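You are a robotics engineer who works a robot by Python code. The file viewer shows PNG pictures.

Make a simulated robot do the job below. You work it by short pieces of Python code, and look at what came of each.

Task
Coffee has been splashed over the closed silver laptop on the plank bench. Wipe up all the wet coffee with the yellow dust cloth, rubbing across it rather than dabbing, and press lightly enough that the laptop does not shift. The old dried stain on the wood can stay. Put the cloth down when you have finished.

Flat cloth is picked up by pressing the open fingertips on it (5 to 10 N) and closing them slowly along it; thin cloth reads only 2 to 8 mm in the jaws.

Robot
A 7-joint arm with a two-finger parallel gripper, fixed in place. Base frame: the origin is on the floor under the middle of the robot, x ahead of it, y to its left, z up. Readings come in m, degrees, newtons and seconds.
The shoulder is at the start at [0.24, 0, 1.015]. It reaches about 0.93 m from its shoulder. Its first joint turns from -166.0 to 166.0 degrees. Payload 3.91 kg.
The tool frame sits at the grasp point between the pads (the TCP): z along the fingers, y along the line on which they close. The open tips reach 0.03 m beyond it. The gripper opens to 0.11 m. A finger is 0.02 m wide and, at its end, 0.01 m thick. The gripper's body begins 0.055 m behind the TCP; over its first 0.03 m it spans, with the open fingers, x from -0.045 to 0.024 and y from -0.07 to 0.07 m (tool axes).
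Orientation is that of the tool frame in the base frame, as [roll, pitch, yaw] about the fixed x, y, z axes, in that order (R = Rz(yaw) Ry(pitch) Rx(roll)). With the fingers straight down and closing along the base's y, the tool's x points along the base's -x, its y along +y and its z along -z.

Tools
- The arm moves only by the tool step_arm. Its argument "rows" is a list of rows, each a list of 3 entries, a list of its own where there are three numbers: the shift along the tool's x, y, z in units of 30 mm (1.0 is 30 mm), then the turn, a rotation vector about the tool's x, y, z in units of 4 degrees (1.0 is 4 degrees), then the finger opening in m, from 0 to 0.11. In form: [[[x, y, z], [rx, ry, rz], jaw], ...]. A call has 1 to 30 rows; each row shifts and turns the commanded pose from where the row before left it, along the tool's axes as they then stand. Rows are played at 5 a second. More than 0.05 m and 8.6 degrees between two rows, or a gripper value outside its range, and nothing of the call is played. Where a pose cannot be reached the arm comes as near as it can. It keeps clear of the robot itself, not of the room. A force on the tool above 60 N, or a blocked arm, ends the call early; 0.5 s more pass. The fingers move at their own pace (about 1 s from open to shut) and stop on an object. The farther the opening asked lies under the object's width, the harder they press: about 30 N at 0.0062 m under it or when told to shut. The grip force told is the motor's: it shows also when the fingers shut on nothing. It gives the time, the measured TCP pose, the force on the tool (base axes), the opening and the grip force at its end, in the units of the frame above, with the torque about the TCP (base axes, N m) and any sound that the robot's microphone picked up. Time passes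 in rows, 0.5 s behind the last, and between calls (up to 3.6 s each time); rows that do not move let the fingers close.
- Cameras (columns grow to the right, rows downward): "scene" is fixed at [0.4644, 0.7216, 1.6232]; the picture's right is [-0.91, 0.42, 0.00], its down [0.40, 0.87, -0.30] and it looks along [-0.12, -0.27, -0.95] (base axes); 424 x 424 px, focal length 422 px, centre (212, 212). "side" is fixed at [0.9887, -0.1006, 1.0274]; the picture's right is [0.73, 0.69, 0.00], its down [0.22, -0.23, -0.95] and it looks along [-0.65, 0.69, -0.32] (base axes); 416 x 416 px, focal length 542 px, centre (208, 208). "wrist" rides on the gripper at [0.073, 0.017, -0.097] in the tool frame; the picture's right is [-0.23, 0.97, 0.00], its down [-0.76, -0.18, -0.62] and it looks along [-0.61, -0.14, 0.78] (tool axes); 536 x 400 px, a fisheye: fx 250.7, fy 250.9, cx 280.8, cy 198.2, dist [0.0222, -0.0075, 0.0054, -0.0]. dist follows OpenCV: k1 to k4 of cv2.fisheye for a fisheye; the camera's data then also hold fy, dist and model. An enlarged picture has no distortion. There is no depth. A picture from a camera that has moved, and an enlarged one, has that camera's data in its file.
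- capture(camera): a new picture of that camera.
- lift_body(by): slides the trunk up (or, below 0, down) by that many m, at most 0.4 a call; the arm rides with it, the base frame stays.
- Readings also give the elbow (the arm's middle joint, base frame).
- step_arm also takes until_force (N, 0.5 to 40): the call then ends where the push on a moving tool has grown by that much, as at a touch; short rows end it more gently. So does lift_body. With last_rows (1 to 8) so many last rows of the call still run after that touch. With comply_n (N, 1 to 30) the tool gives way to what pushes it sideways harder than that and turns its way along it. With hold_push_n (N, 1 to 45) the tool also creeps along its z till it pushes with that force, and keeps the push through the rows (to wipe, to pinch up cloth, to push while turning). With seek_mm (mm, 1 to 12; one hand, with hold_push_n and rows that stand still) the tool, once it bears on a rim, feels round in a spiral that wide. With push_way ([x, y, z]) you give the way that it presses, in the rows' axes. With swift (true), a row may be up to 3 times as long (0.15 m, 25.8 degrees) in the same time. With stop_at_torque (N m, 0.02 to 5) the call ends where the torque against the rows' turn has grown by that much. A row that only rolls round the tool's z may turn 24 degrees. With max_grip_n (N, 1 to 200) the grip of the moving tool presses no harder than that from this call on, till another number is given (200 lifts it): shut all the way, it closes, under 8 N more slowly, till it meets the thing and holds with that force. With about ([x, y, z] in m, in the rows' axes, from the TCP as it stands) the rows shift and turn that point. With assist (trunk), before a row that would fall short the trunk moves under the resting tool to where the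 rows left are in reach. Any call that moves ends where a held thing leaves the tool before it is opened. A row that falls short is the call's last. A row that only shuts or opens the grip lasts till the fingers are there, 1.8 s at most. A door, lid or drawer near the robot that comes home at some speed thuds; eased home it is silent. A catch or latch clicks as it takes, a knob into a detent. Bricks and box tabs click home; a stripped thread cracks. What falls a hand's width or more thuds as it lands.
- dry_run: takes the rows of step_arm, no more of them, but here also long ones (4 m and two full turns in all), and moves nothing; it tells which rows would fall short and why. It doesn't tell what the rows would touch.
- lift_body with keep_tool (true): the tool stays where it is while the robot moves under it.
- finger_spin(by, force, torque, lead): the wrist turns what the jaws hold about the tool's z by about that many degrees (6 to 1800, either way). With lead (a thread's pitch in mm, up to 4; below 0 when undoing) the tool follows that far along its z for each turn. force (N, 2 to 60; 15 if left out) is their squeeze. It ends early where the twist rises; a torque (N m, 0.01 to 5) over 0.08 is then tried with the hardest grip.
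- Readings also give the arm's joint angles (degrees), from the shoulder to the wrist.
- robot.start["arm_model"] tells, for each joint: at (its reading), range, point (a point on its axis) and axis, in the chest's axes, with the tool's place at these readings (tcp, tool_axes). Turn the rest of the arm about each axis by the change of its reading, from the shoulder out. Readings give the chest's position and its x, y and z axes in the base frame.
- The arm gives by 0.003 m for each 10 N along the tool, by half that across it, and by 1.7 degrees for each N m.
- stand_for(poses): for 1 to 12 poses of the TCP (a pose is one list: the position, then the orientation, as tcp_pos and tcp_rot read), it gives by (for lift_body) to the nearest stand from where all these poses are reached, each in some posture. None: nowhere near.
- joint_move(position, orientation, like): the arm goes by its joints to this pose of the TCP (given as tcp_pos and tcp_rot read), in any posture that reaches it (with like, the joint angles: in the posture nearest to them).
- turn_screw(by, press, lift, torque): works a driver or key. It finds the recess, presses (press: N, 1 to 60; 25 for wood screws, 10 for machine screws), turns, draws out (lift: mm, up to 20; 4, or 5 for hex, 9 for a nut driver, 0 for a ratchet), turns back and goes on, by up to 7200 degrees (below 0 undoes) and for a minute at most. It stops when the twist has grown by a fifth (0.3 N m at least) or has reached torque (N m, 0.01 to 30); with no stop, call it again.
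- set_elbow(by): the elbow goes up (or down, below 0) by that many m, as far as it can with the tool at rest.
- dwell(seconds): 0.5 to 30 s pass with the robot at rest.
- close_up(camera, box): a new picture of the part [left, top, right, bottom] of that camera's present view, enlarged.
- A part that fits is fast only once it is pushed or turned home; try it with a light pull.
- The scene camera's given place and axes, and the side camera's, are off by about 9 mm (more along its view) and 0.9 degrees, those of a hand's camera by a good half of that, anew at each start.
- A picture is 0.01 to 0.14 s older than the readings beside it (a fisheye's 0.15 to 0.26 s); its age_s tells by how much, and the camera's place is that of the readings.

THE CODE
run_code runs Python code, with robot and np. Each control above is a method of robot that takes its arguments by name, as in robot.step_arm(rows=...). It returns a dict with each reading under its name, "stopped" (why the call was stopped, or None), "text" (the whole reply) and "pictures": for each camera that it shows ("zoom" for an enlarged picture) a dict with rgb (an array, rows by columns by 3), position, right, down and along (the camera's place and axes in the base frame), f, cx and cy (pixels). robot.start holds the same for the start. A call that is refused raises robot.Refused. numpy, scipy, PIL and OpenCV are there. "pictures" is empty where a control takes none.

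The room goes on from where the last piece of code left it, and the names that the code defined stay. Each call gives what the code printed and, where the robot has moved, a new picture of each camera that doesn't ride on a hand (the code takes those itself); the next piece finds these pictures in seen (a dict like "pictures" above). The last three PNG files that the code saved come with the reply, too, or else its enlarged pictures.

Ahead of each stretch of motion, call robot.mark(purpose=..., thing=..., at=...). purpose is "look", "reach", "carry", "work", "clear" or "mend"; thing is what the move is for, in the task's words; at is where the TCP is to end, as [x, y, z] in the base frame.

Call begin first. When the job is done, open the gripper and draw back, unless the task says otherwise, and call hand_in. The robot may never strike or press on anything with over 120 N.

Request:
begin()

```text
The code runs in /workdir/runs/start0.
clock: 0.0
tcp_pos: [-0.0098, 0.4693, 0.9166]
tcp_rot: [-180.0, 0.0, 180.0]
wrist_force: [0.0, 0.4, 0.1]
moment: [0.0, -0.02, 0.01]
gripper_width: 0.1101
grasp_force: 0.0
joint angles: [-71.1, 94.5, -78.8, 93.9, -84.6, 100.9, -14.0]
elbow: [0.3225, 0.3504, 1.0486]
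trunk travel left (down, up): [-0.53, 0.152]
chest position: [0.1396, -0.0001, 1.0143]
chest axes: [[1.0, 0.0004, 0.0], [-0.0004, 1.0, 0.0], [0.0, 0.0, 1.0]]
at 0 s; pictures: scene, side
```

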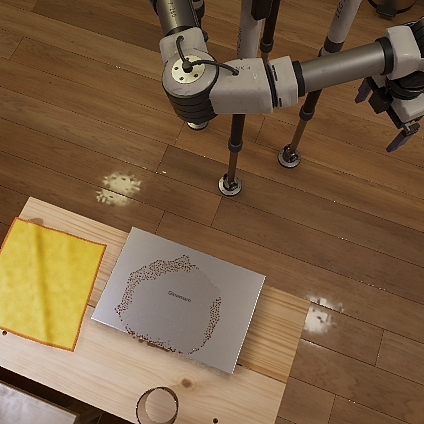

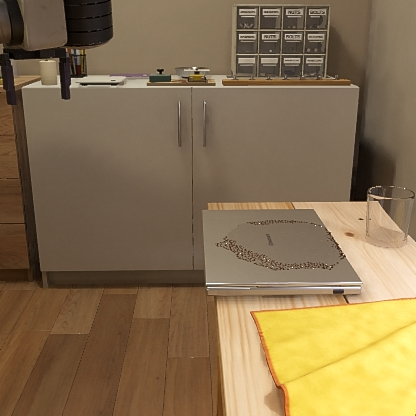

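```python
from PIL import Image
import cv2
print({k:v for k,v in robot.start.items() if k not in('pictures','text')})
for k,p in robot.start['pictures'].items():
    print(k,{a:b for a,b in p.items() if a!='rgb'})
a=robot.close_up(camera='scene',box=[70,200,290,420])
b=robot.close_up(camera='scene',box=[0,190,180,370])
c=robot.close_up(camera='side',box=[190,170,416,396])
for n,r in zip('abc',(a,b,c)):
    p=r['pictures']['zoom']; print(p['rgb'].shape,{a:b for a,b in p.items() if a!='rgb'})
    Image.fromarray(p['rgb']).save(n+'.png')
```

```text
{'stopped': None, 'clock': 0.0, 'tcp_pos': [-0.0098, 0.4693, 0.9166], 'tcp_rot': [-180.0, 0.0, 180.0], 'wrist_force': [0.0, 0.4, 0.1], 'moment': [0.0, -0.02, 0.01], 'gripper_width': 0.1101, 'grasp_force': 0.0, 'joint angles': [-71.1, 94.5, -78.8, 93.9, -84.6, 100.9, -14.0], 'elbow': [0.3225, 0.3504, 1.0486], 'trunk travel left (down, up)': [-0.53, 0.152], 'chest position': [0.1396, -0.0001, 1.0143], 'chest axes': [[1.0, 0.0004, 0.0], [-0.0004, 1.0, 0.0], [0.0, 0.0, 1.0]], 'arm_model': {'at': [-71.09, 94.5, -78.76, 93.95, -84.65, 100.86, -14.01], 'range': [[-164.0, 164.0], [-66.0, 124.0], [-147.0, 147.0], [2.0, 147.0], [-164.0, 164.0], [-115.0, 115.0], [-172.0, 172.0]], 'point': [[0.1, 0.0, 0.1], [0.1, 0.0, 0.0], [0.1349, 0.1019, 0.0085], [0.1834, 0.3502, 0.0351], [0.0828, 0.4115, 0.0601], [-0.1505, 0.4697, 0.1062], [-0.1505, 0.4698, 0.0362]], 'axis': [[0.0, 0.0, -1.0], [0.946, -0.3241, 0.0], [0.3231, 0.9431, 0.0785], [0.1595, -0.136, 0.9778], [-0.9529, 0.2378, 0.1885], [-0.2421, -0.9702, -0.0001], [-0.0001, 0.0002, -1.0]], 'slides': [False, False, False, False, False, False, False], 'tcp': [-0.1505, 0.4698, -0.0988], 'tool_axes': [[-1.0, 0.0001, 0.0001], [0.0001, 1.0, 0.0002], [-0.0001, 0.0002, -1.0]]}}
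scene {'position': array([0.4644, 0.7216, 1.6232]), 'right': array([-0.9095,  0.4156,  0.    ]), 'down': array([ 0.3964,  0.8675, -0.3004]), 'along': array([-0.1248, -0.2732, -0.9538]), 'f': 422.3, 'cx': 212.0, 'cy': 212.0, 'age_s': 0.109}
wrist {'position': array([-0.0841,  0.487 ,  1.0151]), 'right': array([0.2264, 0.974 , 0.0019]), 'down': array([ 0.7618, -0.1784,  0.6228]), 'along': array([ 0.607 , -0.1395, -0.7824]), 'f': 250.7, 'cx': 280.8, 'cy': 198.2, 'fy': 250.9, 'dist': array([ 0.0222, -0.0075,  0.0054, -0.    ]), 'model': 'fisheye', 'age_s': 0.23}
side {'position': array([ 0.9887, -0.1006,  1.0274]), 'right': array([0.727 , 0.6866, 0.    ]), 'down': array([ 0.2176, -0.2304, -0.9485]), 'along': array([-0.6512,  0.6896, -0.3169]), 'f': 542.5, 'cx': 208.0, 'cy': 208.0, 'age_s': 0.137}
(424, 424, 3) {'position': array([0.4644, 0.7216, 1.6232]), 'right': array([-0.9095,  0.4156,  0.    ]), 'down': array([ 0.3964,  0.8675, -0.3004]), 'along': array([-0.1248, -0.2732, -0.9538]), 'f': 813.8, 'cx': 273.7, 'cy': 23.1, 'age_s': 0.109}
(424, 424, 3) {'position': array([0.4644, 0.7216, 1.6232]), 'right': array([-0.9095,  0.4156,  0.    ]), 'down': array([ 0.3964,  0.8675, -0.3004]), 'along': array([-0.1248, -0.2732, -0.9538]), 'f': 994.7, 'cx': 499.4, 'cy': 51.8, 'age_s': 0.109}
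(416, 416, 3) {'position': array([ 0.9887, -0.1006,  1.0274]), 'right': array([0.727 , 0.6866, 0.    ]), 'down': array([ 0.2176, -0.2304, -0.9485]), 'along': array([-0.6512,  0.6896, -0.3169]), 'f': 998.5, 'cx': 33.1, 'cy': 69.9, 'age_s': 0.137}
at 0 s; pictures: a.png, b.png, c.png
```

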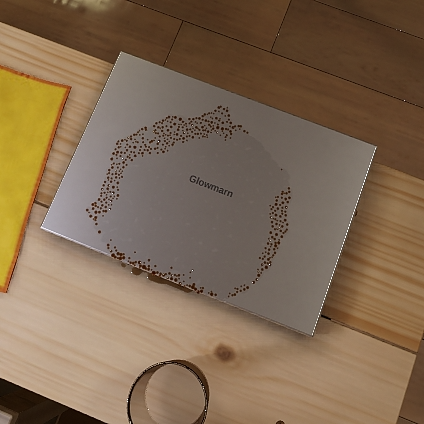

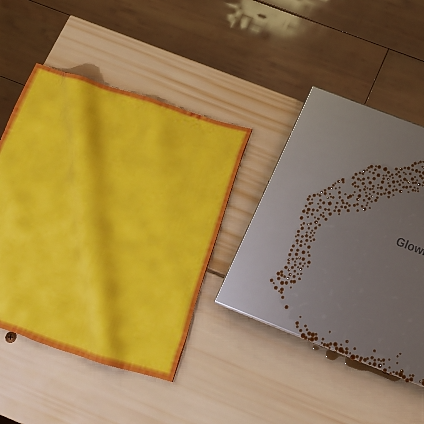

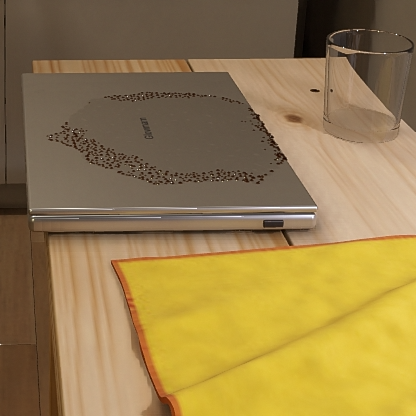

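```python
def zoom(cam,box,name,size=848):
    r=robot.close_up(camera=cam,box=box)
    p=r['pictures']['zoom']
    im=Image.fromarray(p['rgb'])
    s=size/im.size[0]
    im.resize((size,int(im.size[1]*s)),Image.LANCZOS).save(name+'.png')
    return p
za=zoom('scene',[115,305,195,385],'a')
zb=zoom('scene',[105,245,235,375],'b')
zc=zoom('scene',[5,195,85,275],'c')
```

```text
at 0 s; pictures: a.png, b.png, c.png
```

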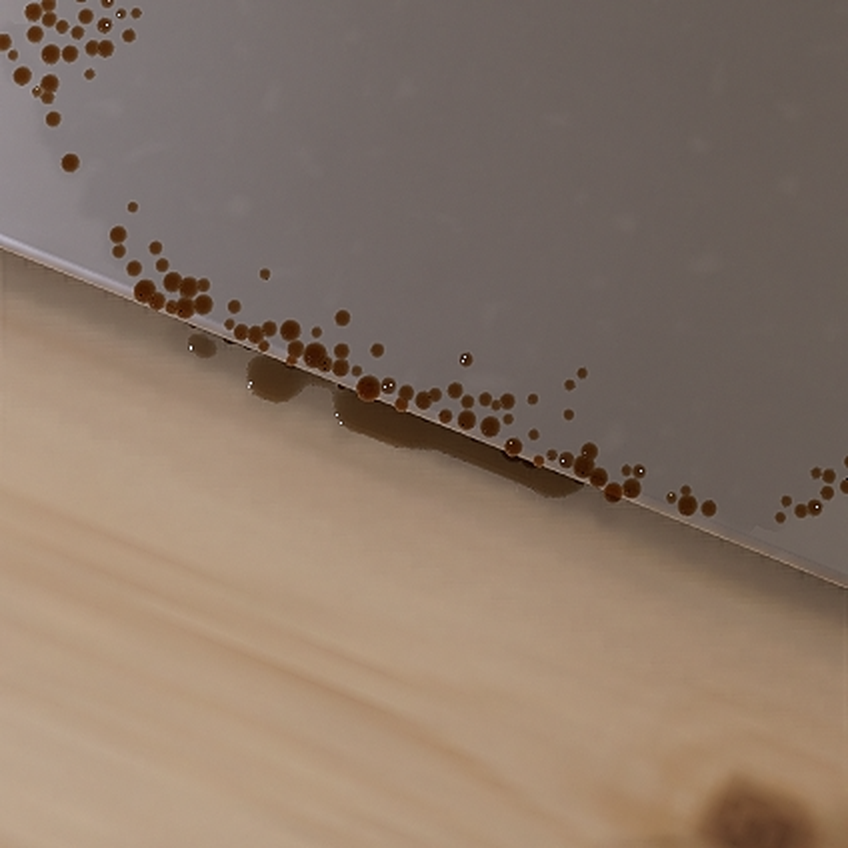

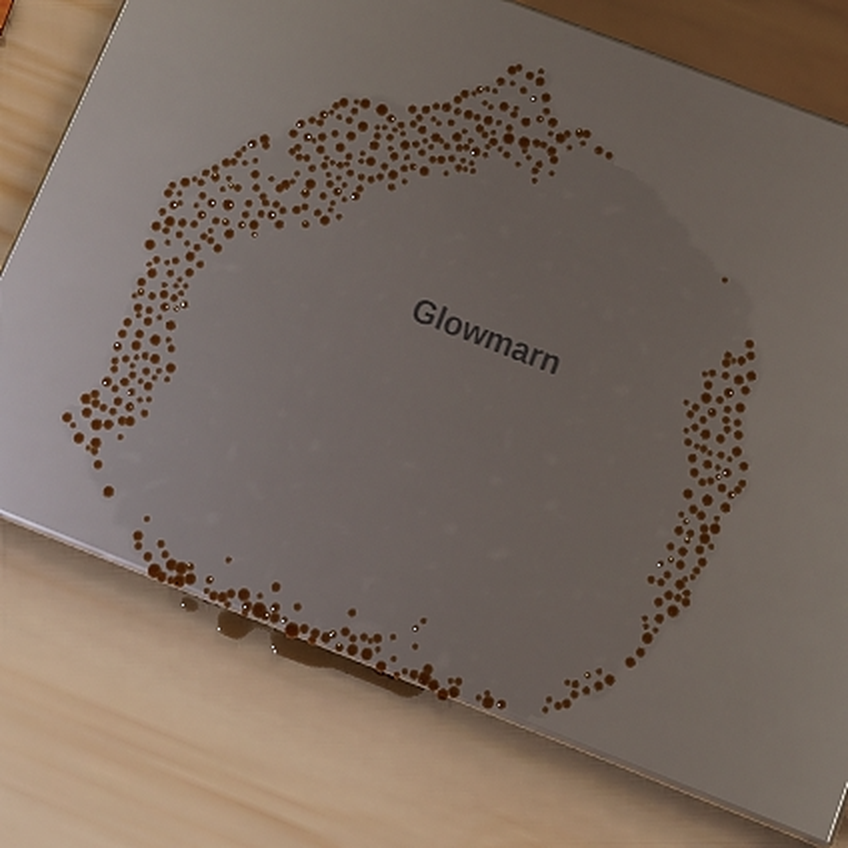

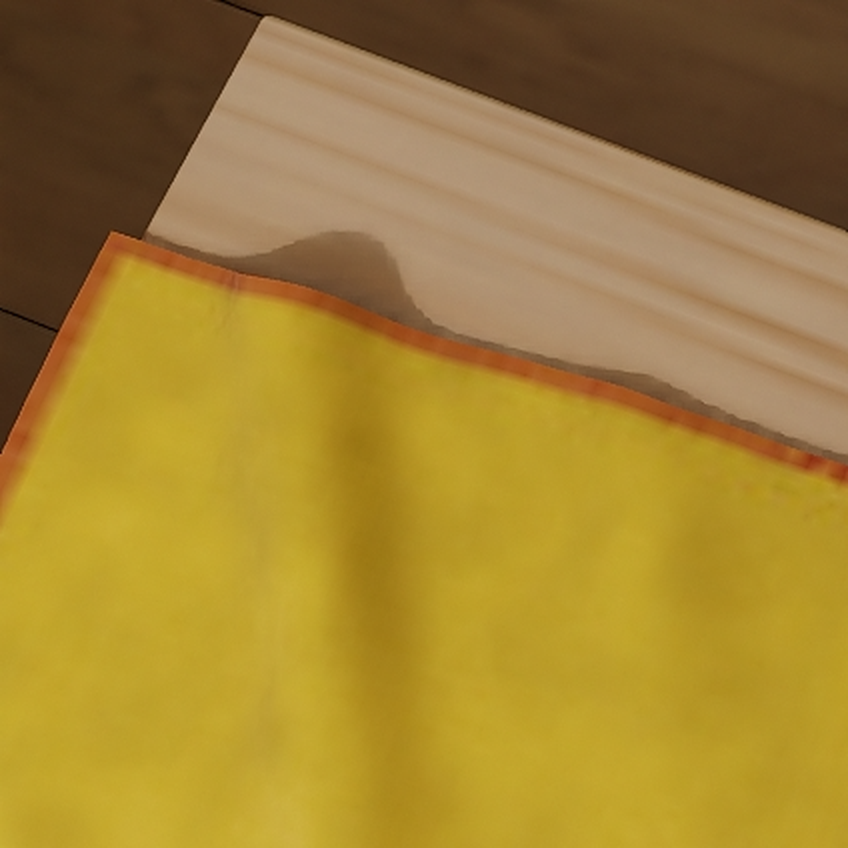

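```python
za=zoom('scene',[120,324,220,424],'a')
zb=zoom('scene',[190,260,340,410],'b')
zc=zoom('side',[300,180,416,296],'c')
```

```text
at 0 s; pictures: a.png, b.png, c.png
```

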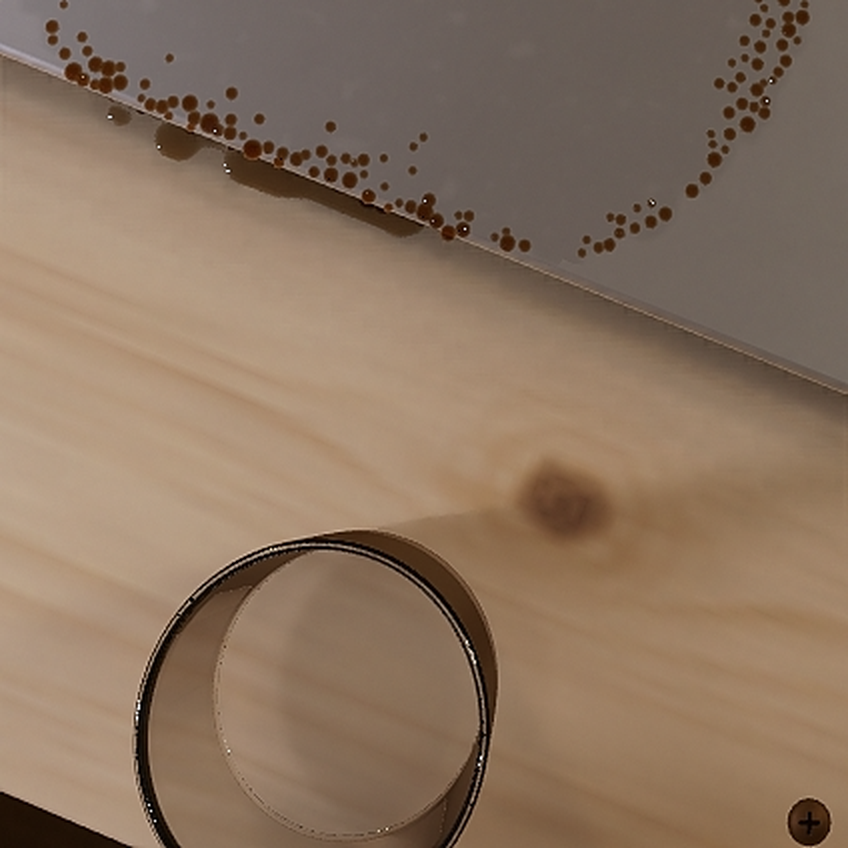

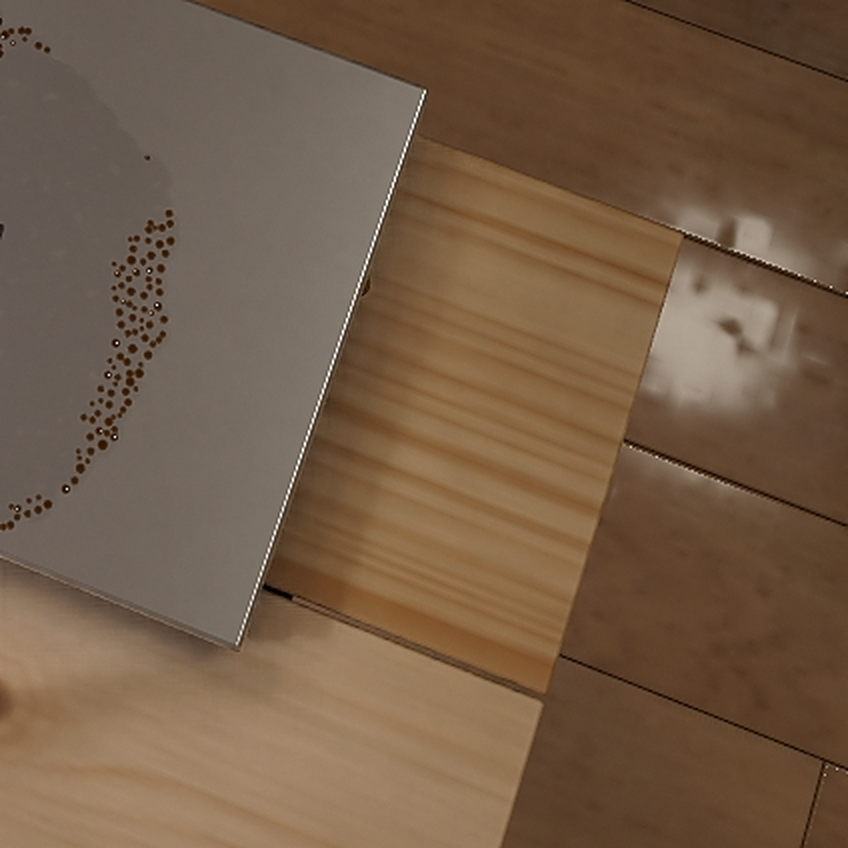

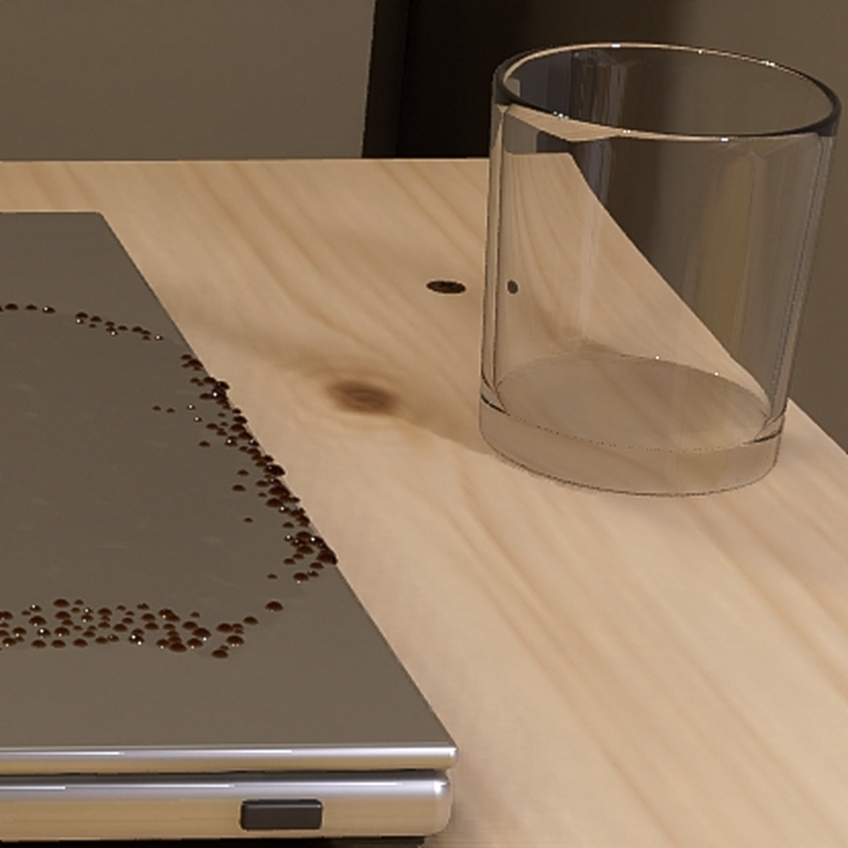

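```python
zd=zoom('scene',[0,284,140,424],'d')
ze=zoom('side',[190,180,380,370],'e')
zf=zoom('scene',[80,200,280,400],'f')
```

```text
at 0 s; pictures: d.png, e.png, f.png
```

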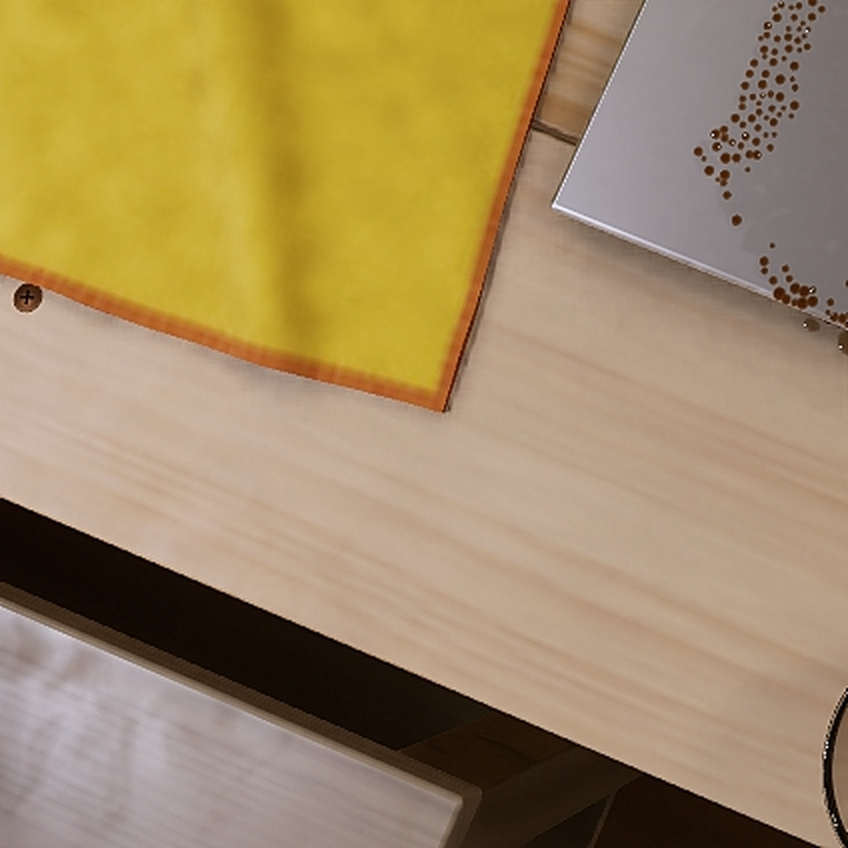

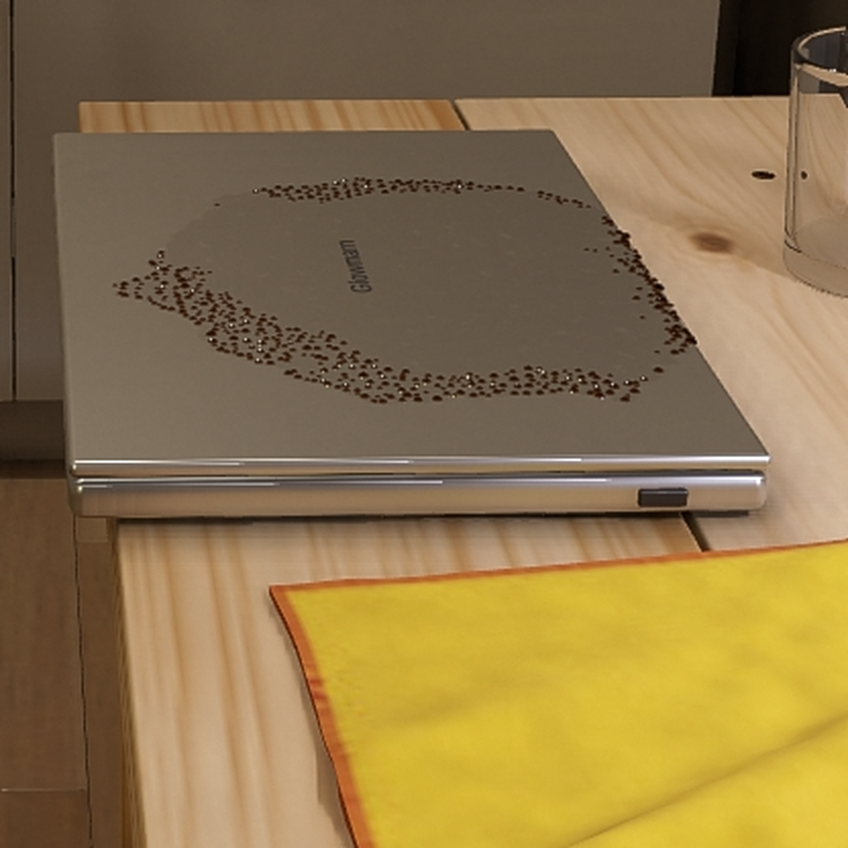

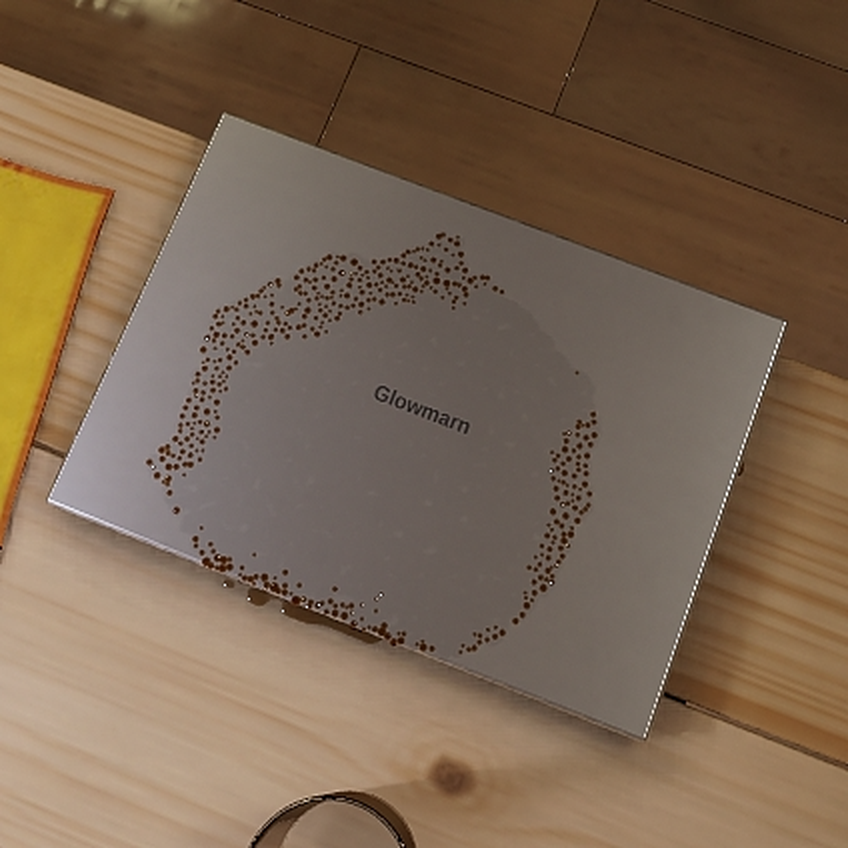

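```python
def ray(p,u,v,size=None):
    if size:
        s=p['rgb'].shape[1]/size; u*=s; v*=s
    d=p['along']+p['right']*(u-p['cx'])/p['f']+p['down']*(v-p['cy'])/p.get('fy',p['f'])
    return np.array(p['position']),d/np.linalg.norm(d)
def tri(*rs):
    A=np.zeros((3,3));b=np.zeros(3)
    for o,d in rs:
        M=np.eye(3)-np.outer(d,d);A+=M;b+=M@o
    x=np.linalg.solve(A,b)
    return x,[round(float(np.linalg.norm(np.cross(x-o,d))),4) for o,d in rs]
def onz(r,z):
    o,d=r; return o+d*(z-o[2])/d[2]
np.set_printoptions(precision=4,suppress=True)
S0=robot.start['pictures']['scene'];D0=robot.start['pictures']['side']
pairs={'A':((224,113),(72,460)),'B':((48,499),(768,457)),'C':((646,739),(552,130)),'D':((786,321),(54,132)),'knot':((451,775),(713,241)),'clothc':((114,190),(270,587))}
for k,(s,d) in pairs.items():
    print(k,*tri(ray(zf,*s,848),ray(ze,*d,848)))
print('screw',*tri(ray(za,809,822,848),ray(zc,446,287,848)))
print('benchcorner',*tri(ray(zb,683,235,848),ray(ze,80,102,848)))
print('gap',*tri(ray(zb,545,697,848),ray(ze,452,100,848)))
```

```text
A [0.5173 0.4044 0.6838] [0.0067, 0.0067]
B [0.6736 0.5595 0.6835] [0.0054, 0.0054]
C [0.4451 0.789  0.684 ] [0.0058, 0.0058]
D [0.2897 0.6327 0.6842] [0.007, 0.007]
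knot [0.5402 0.7655 0.6634] [0.0059, 0.0059]
clothc [0.5896 0.4141 0.663 ] [0.0061, 0.0061]
screw [0.5145 0.8572 0.6624] [0.0066, 0.0066]
benchcorner [0.2188 0.7247 0.6607] [0.0072, 0.0072]
gap [0.3479 0.8539 0.661 ] [0.0065, 0.0065]
at 0 s; pictures: none, as the robot has not moved
```

```python
w0=robot.capture(camera='wrist')['pictures']['wrist']
Image.fromarray(w0['rgb']).resize((1072,800),Image.LANCZOS).save('a.png')
for n,(u,v) in {'c1':(15.5,217),'c2':(106.8,245),'c3':(73.5,352),'b1':(30,196.5),'glass':(161,405)}.items():
    print(n,onz(ray(S0,u,v),0.663))
```

```text
c1 [0.7684 0.2639 0.663 ]
c2 [0.5948 0.4181 0.663 ]
c3 [0.7423 0.6105 0.663 ]
b1 [0.7217 0.2285 0.663 ]
glass [0.6107 0.7859 0.663 ]
at 0 s; pictures: a.png
```

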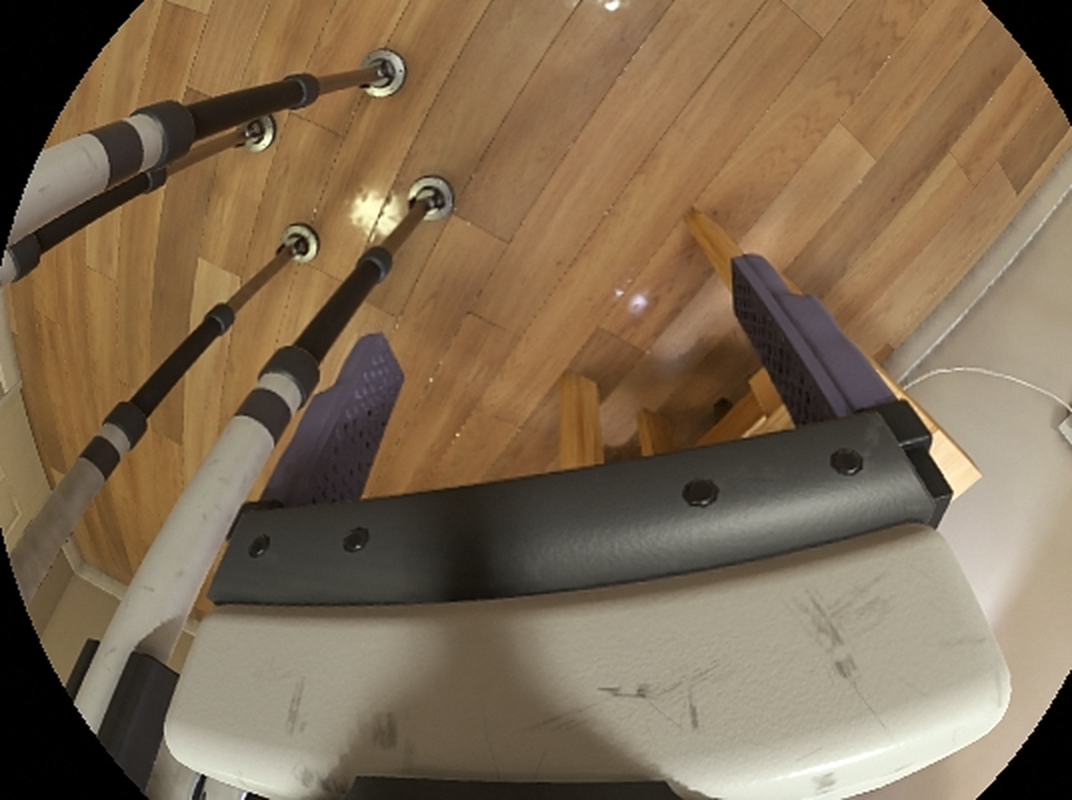

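```python
from scipy.spatial.transform import Rotation as Rot, Slerp
A0=np.array([0.5173,0.4044,0]);U=np.array([-0.7058,0.7084,0]);V=np.array([0.7084,0.7058,0]);Z=np.array([0,0,1.])
def P(u,v,z): return A0+u*U+v*V+z*Z
def uv(p): p=np.array(p)-A0; return np.array([p@U,p@V,p[2]])
def proj(p,X):
    d=np.asarray(X)-p['position']
    x,y,z=d@p['right'],d@p['down'],d@p['along']
    if p.get('model')=='fisheye':
        r=np.hypot(x,y);th=np.arctan2(r,z);k=p['dist']
        td=th*(1+k[0]*th**2+k[1]*th**4+k[2]*th**6+k[3]*th**8)
        return p['cx']+p['f']*td*x/r,p['cy']+p['fy']*td*y/r
    return p['cx']+p['f']*x/z,p['cy']+p.get('fy',p['f'])*y/z
def ortho(p,z,ur=(-0.05,0.37),vr=(-0.05,0.37),res=0.0005,grid=True):
    us=np.arange(ur[1],ur[0],-res);vs=np.arange(vr[1],vr[0],-res)
    uu,vv=np.meshgrid(us,vs)
    X=A0+uu[...,None]*U+vv[...,None]*V+z*Z
    a,b=proj(p,X)
    im=cv2.remap(p['rgb'],(a-0.5).astype('f'),(b-0.5).astype('f'),cv2.INTER_CUBIC)
    if grid:
        for t in np.arange(-0.4,0.5,0.05):
            c=int(round((ur[1]-t)/res));r=int(round((vr[1]-t)/res))
            cv2.putText(im,'%.2f'%t,(c-14,12),0,0.4,(0,255,255));cv2.putText(im,'%.2f'%t,(0,r+4),0,0.4,(0,255,255))
            for s in np.arange(-0.4,0.5,0.05):
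                cv2.drawMarker(im,(c,int(round((vr[1]-s)/res))),(0,255,255),cv2.MARKER_CROSS,6)
    return im
zs=robot.close_up(camera='scene',box=[70,214,280,424])['pictures']['zoom']
Image.fromarray(ortho(zs,0.684)).save('a.png')
g,e=tri(ray(za,312,728,848),ray(zc,668,90,848));print('rim',g,e,uv(g))
print('rim radius',np.linalg.norm(onz(ray(za,134,728,848),g[2])-onz(ray(za,490,728,848),g[2]))/2)
def Rtool(tv=0,tu=0,yaw=0):
    R=np.column_stack([-V,U,-Z]); R=Rot.from_matrix(R)
    R=Rot.from_rotvec(Z*np.radians(yaw))*R
    zt=-Z+V*np.tan(np.radians(tv))+U*np.tan(np.radians(tu)); zt/=np.linalg.norm(zt)
    ax=np.cross(-Z,zt);s=np.linalg.norm(ax)
    return (Rot.from_rotvec(ax/s*np.arcsin(s))*R) if s>1e-9 else R
def pose(tip,R): 
    return list(map(float,tip-0.03*R.apply([0,0,1])))+list(map(float,R.as_euler('xyz',degrees=True)))
for tv in (0,8,12,15,18,22):
    ps=[pose(P(0.19,0.237,0.665),Rtool(tv)),pose(P(0.26,0.21,0.686),Rtool(tv)),pose(np.array([0.752,0.434,0.664]),Rtool(0))]
    print(tv,robot.stand_for(poses=ps)['text'])
```

```text
rim [0.6027 0.782  0.7538] [0.005, 0.005] [0.2072 0.327  0.7538]
rim radius 0.03948309728896703
0 by: None
8 by: None
12 by: None
15 by: None
18 by: None
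22 by: None
at 0 s; pictures: scene, side, a.png
```

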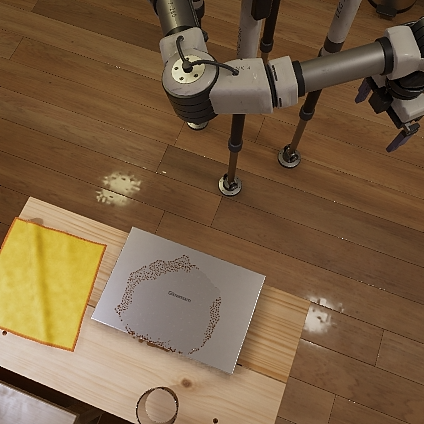

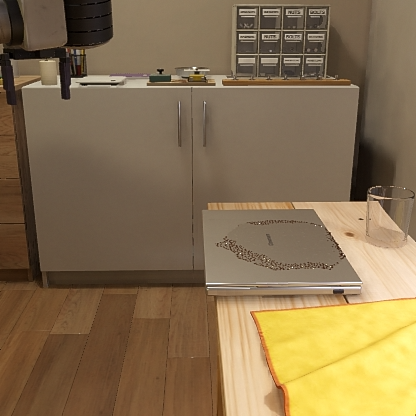

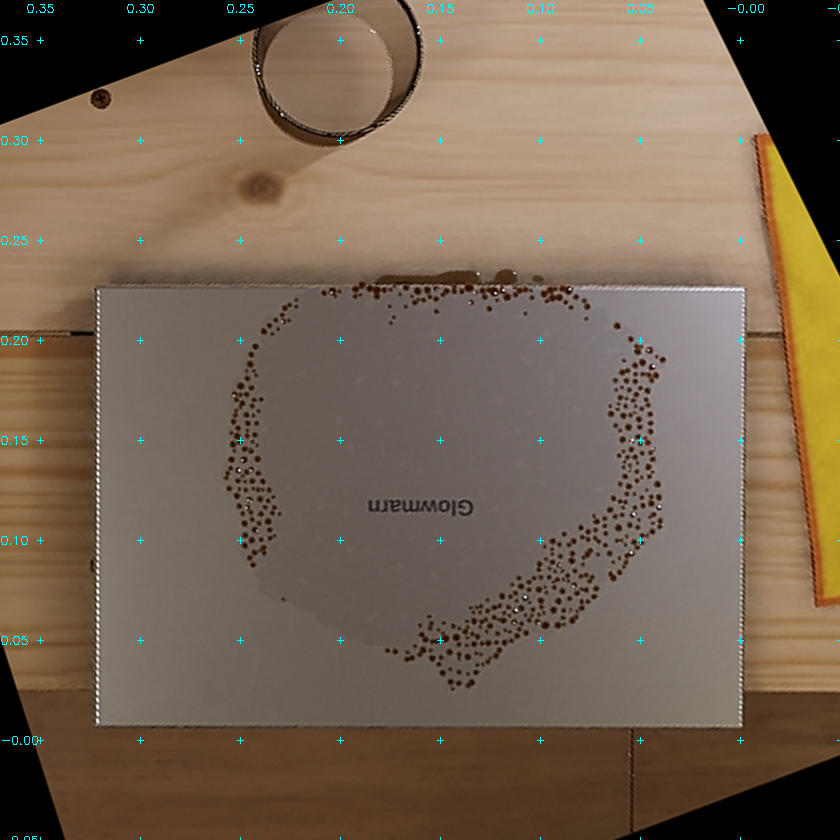

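```python
print(pose(np.array([0.752,0.434,0.664]),Rtool(0)))
for tv in (0,10): print('cloth',tv,robot.stand_for(poses=[pose(np.array([0.752,0.434,0.664]),Rtool(tv))])['text'])
for tv in (0,10,15,20,25,30,40):
    print(tv,[robot.stand_for(poses=[pose(q,Rtool(tv))])['text'] for q in (P(0.19,0.237,0.665),P(0.1,0.237,0.665),P(0.26,0.21,0.686),P(0.15,0.12,0.686))])
```

```text
[0.752, 0.434, 0.6940000000000001, -180.0, 0.0, -135.105337900504]
cloth 0 by: -0.1
cloth 10 by: -0.1
0 ['by: None', 'by: None', 'by: None', 'by: -0.1']
10 ['by: None', 'by: None', 'by: None', 'by: -0.1']
15 ['by: None', 'by: -0.1', 'by: None', 'by: -0.1']
20 ['by: None', 'by: -0.1', 'by: None', 'by: 0.0']
25 ['by: -0.1', 'by: -0.1', 'by: None', 'by: 0.0']
30 ['by: -0.1', 'by: -0.1', 'by: -0.1', 'by: 0.0']
40 ['by: -0.1', 'by: -0.1', 'by: -0.1', 'by: 0.0']
at 0 s; pictures: scene, side
```

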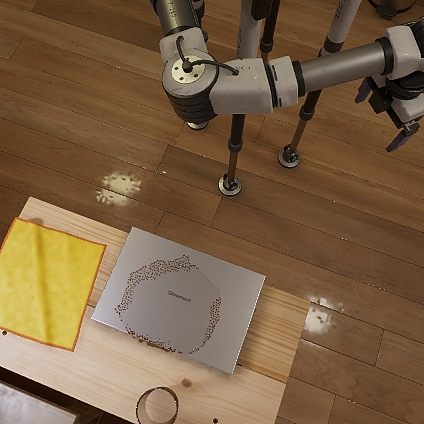

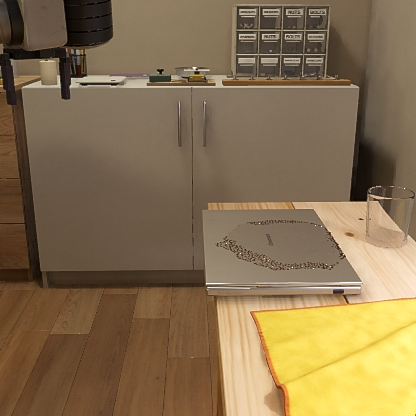

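```python
M=robot.start['arm_model']
def fk(q,chest=np.array([0.1396,0,1.0143])):
    T=np.eye(4);pts=[]
    for i in range(7):
        p=np.array(M['point'][i]);a=np.array(M['axis'][i]);a/=np.linalg.norm(a)
        pts.append((T@np.r_[p,1])[:3]+chest)
        R=Rot.from_rotvec(a*np.radians(q[i]-M['at'][i])).as_matrix()
        E=np.eye(4);E[:3,:3]=R;E[:3,3]=p-R@p
        T=T@E
    return (T@np.r_[M['tcp'],1])[:3]+chest,T[:3,:3]@np.array(M['tool_axes']).T,pts
for e in (2,5,10,15,20,25,30,35,40,50):
    q=list(M['at']);q[3]=e
    _,_,pts=fk(q);print(e,round(np.linalg.norm(pts[5]-pts[1]),4))
def wd(tip,R,sz=0.9143): return round(float(np.linalg.norm(tip-0.235*R.apply([0,0,1])-np.array([0.2396,0,sz]))),4)
print('cloth',wd(np.array([0.752,0.434,0.664]),Rtool(0)),wd(np.array([0.752,0.434,0.664]),Rtool(0),1.0143),wd(np.array([0.752,0.434,0.664]),Rtool(10),1.0143))
for tv in (0,10,15,20,25,30):
    print(tv,[wd(q,Rtool(tv)) for q in (P(0.19,0.237,0.665),P(0.1,0.237,0.665),P(0.26,0.21,0.686),P(0.15,0.12,0.686))],wd(P(0.15,0.12,0.686),Rtool(tv),1.0143))
st=robot.start
def cur(s=None):
    s=s or st
    return np.array(s['tcp_pos']),Rot.from_euler('xyz',s['tcp_rot'],degrees=True)
def mkrows(poses,jaws,start=None):
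    p,R=start or cur();rows=[]
    if np.isscalar(jaws): jaws=[jaws]*len(poses)
    for (p1,R1),j in zip(poses,jaws):
        rows.append([(R.inv().apply(p1-p)/0.03).tolist(),(np.degrees((R.inv()*R1).as_rotvec())/4).tolist(),float(j)])
        p,R=p1,R1
    return rows
def seg(a,b,n,ease=True):
    t=np.arange(1,n+1)/n
    if ease: t=0.5*t+0.5*(0.5-0.5*np.cos(np.pi*t))
    sl=Slerp([0,1],Rot.concatenate([a[1],b[1]]))
    return [(a[0]+(b[0]-a[0])*s,sl(min(s,1))) for s in t]
path=seg(cur(),(np.array([0.752,0.434,0.86]),Rtool(0)),22)
print(robot.dry_run(rows=mkrows(path,0.11))['text'])
for tv in (8,12,15,18,22):
    q=P(0.19,0.237,0.665+0.11);R=Rtool(tv)
    print(tv,wd(q,R,1.0143),robot.dry_run(rows=mkrows([path[10],path[-1],(q-0.03*R.apply([0,0,1]),R)],0.11))['text'])
```

```text
2 0.7211
5 0.7223
10 0.7234
15 0.723
20 0.7213
25 0.7182
30 0.7137
35 0.7078
40 0.7007
50 0.6823
cloth 0.6717 0.6813 0.6419
0 [0.772, 0.7441, 0.7759, 0.6484] 0.6551
10 [0.7343, 0.7048, 0.7397, 0.6107] 0.6183
15 [0.7159, 0.6857, 0.7221, 0.5923] 0.6009
20 [0.6982, 0.6672, 0.7051, 0.5746] 0.5845
25 [0.6813, 0.6495, 0.6889, 0.5576] 0.5692
30 [0.6654, 0.6327, 0.6736, 0.5416] 0.5552
every row is in reach
8 0.7416 would fall short: row 3 (row 3: the arm is stretched; short by 0.043 m and 1.0 degrees; no clear posture reaches the last pose from here; it does with the tool turned by [30.0, 0.0, 3.0] degrees about the base axes; with assist the robot looks for a place from which the rows are in reach)
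12 0.7267 would fall short: row 3 (row 3: the arm is stretched; short by 0.008 m and 0.0 degrees; no clear posture reaches the last pose from here; it does with the tool turned by [30.0, 0.0, 4.0] degrees about the base axes; with assist the robot looks for a place from which the rows are in reach)
15 0.7157 every row is in reach
18 0.7049 every row is in reach
22 0.691 every row is in reach
at 0 s; pictures: scene, side
```

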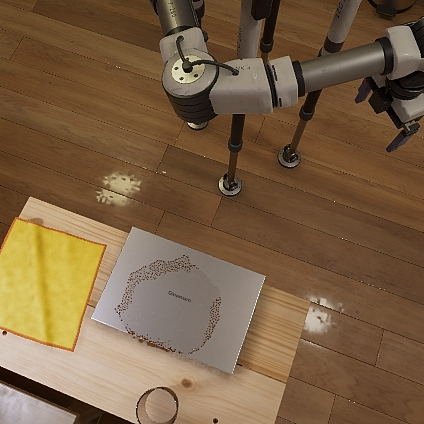

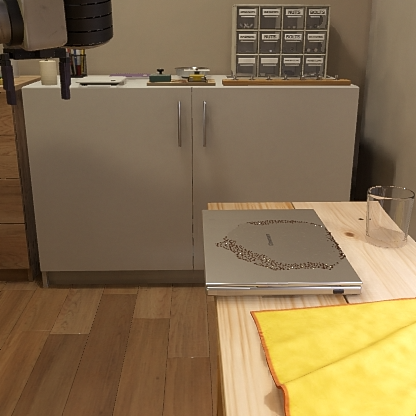

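```python
def show(s):
    p,R=cur(s);tip=p+0.03*R.apply([0,0,1])
    print('t',s['clock'],'stop',s['stopped'],'tip uvz',uv(tip),'rot',s['tcp_rot'],'F',s['wrist_force'],'M',s['moment'],'w',s['gripper_width'],s['grasp_force'],'q',s['joint angles'],'elbow',s['elbow'],'chest',s['chest position'][2])
def go(poses,jaw,start=None,**k):
    global st
    st=robot.step_arm(rows=mkrows(poses,jaw,start),**k);show(st);return st
G=np.array([0.752,0.434,0.694])
robot.mark(purpose='reach',thing='yellow dust cloth',at=G.tolist())
go(seg(cur(),(np.array([0.50,0.47,0.885]),Rtool(0)),15),np.linspace(0.11,0.085,15))
w1=robot.capture(camera='wrist')['pictures']['wrist']
Image.fromarray(w1['rgb']).resize((1072,800),Image.LANCZOS).save('a.png')
Image.fromarray(ortho(w1,0.684)).save('b.png')
```

```text
t 3.6 stop None tip uvz [0.0588 0.0343 0.8532] rot [180.0, -0.1, -135.1] F [0.4, -0.9, -0.2] M [-0.01, 0.0, 0.01] w 0.0852 0.0 q [-14.2, 91.8, -81.2, 94.1, -87.4, 98.7, -116.3] elbow [0.5793, 0.1267, 1.0326] chest 1.0154
at 4 s; pictures: scene, side, a.png, b.png
```

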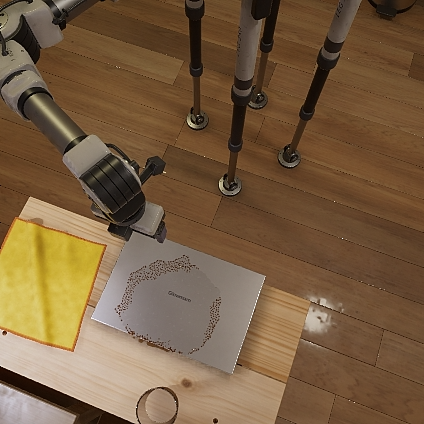

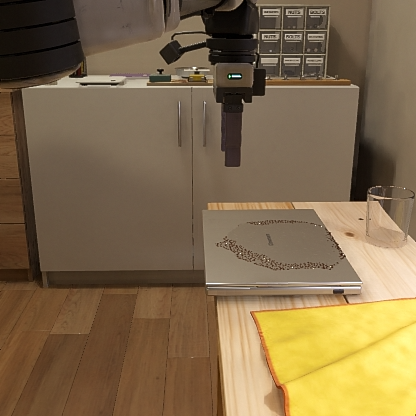

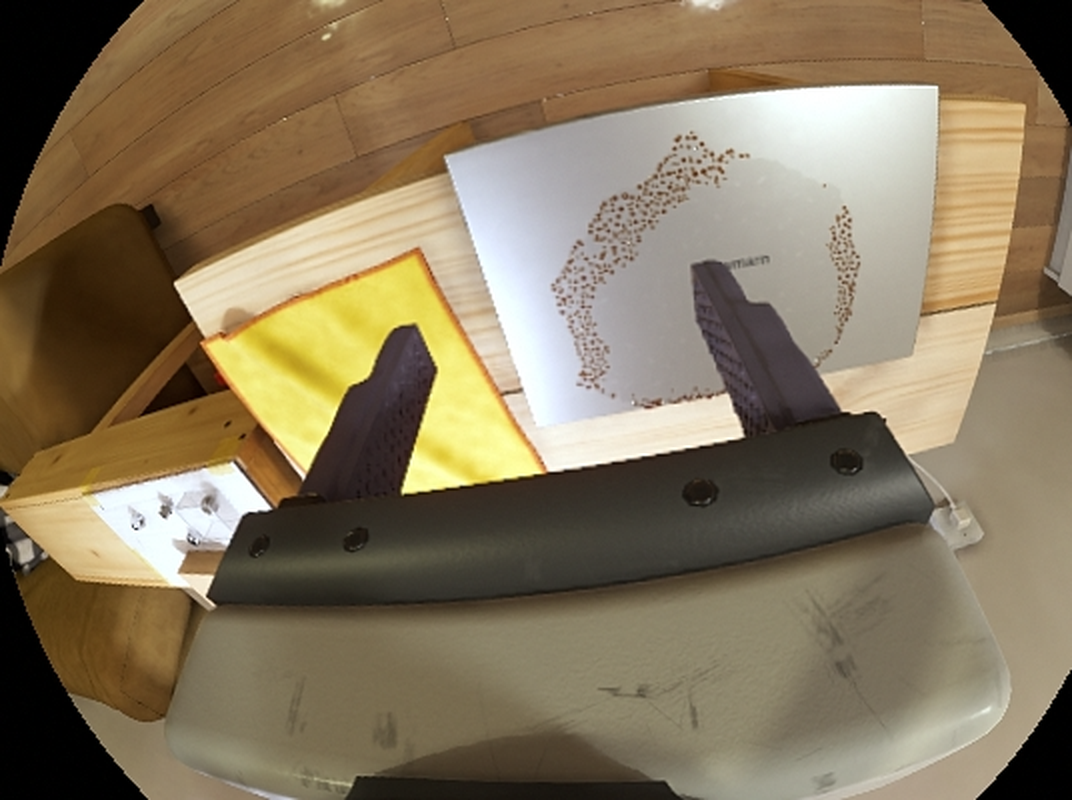

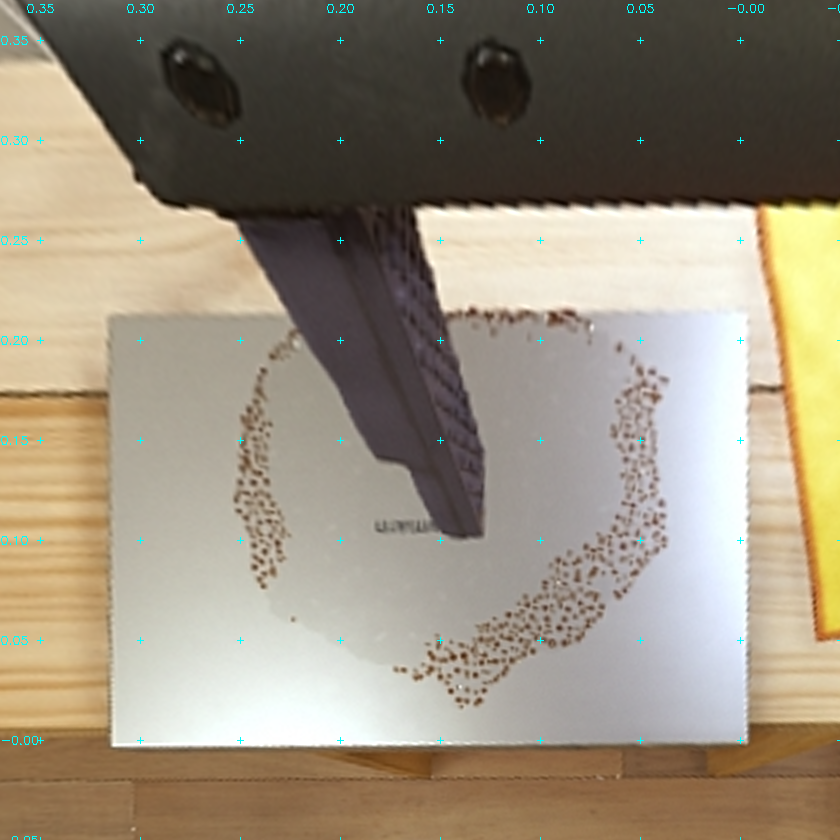

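```python
cal1=(dict(st),zoom('side',[197,105,267,175],'c1'),zoom('scene',[105,190,176,261],'c2'))
go(seg(cur(),(np.array([0.752,0.434,0.835]),Rtool(0)),9),0.085)
st=robot.lift_body(by=-0.11);show(st)
w2=robot.capture(camera='wrist')['pictures']['wrist']
Image.fromarray(w2['rgb']).resize((1072,800),Image.LANCZOS).save('a.png')
```

```text
t 5.9 stop None tip uvz [-0.1425  0.1884  0.8072] rot [180.0, -0.1, -135.1] F [0.8, 0.4, -0.3] M [0.01, 0.0, -0.01] w 0.0852 0.2 q [-13.3, 90.2, -85.2, 54.4, -92.5, 94.2, -157.3] elbow [0.5856, 0.1173, 1.0191] chest 1.0142
t 7.7 stop None tip uvz [-0.1437  0.187   0.6975] rot [-179.9, 0.0, -135.1] F [-0.1, 0.1, 0.4] M [0.01, -0.01, 0.04] w 0.0852 0.0 q [-13.2, 89.5, -84.3, 54.7, -93.7, 94.5, -157.2] elbow [0.5814, 0.1164, 0.9063] chest 0.9073
at 8 s; pictures: scene, side, c1.png, c2.png, a.png
```

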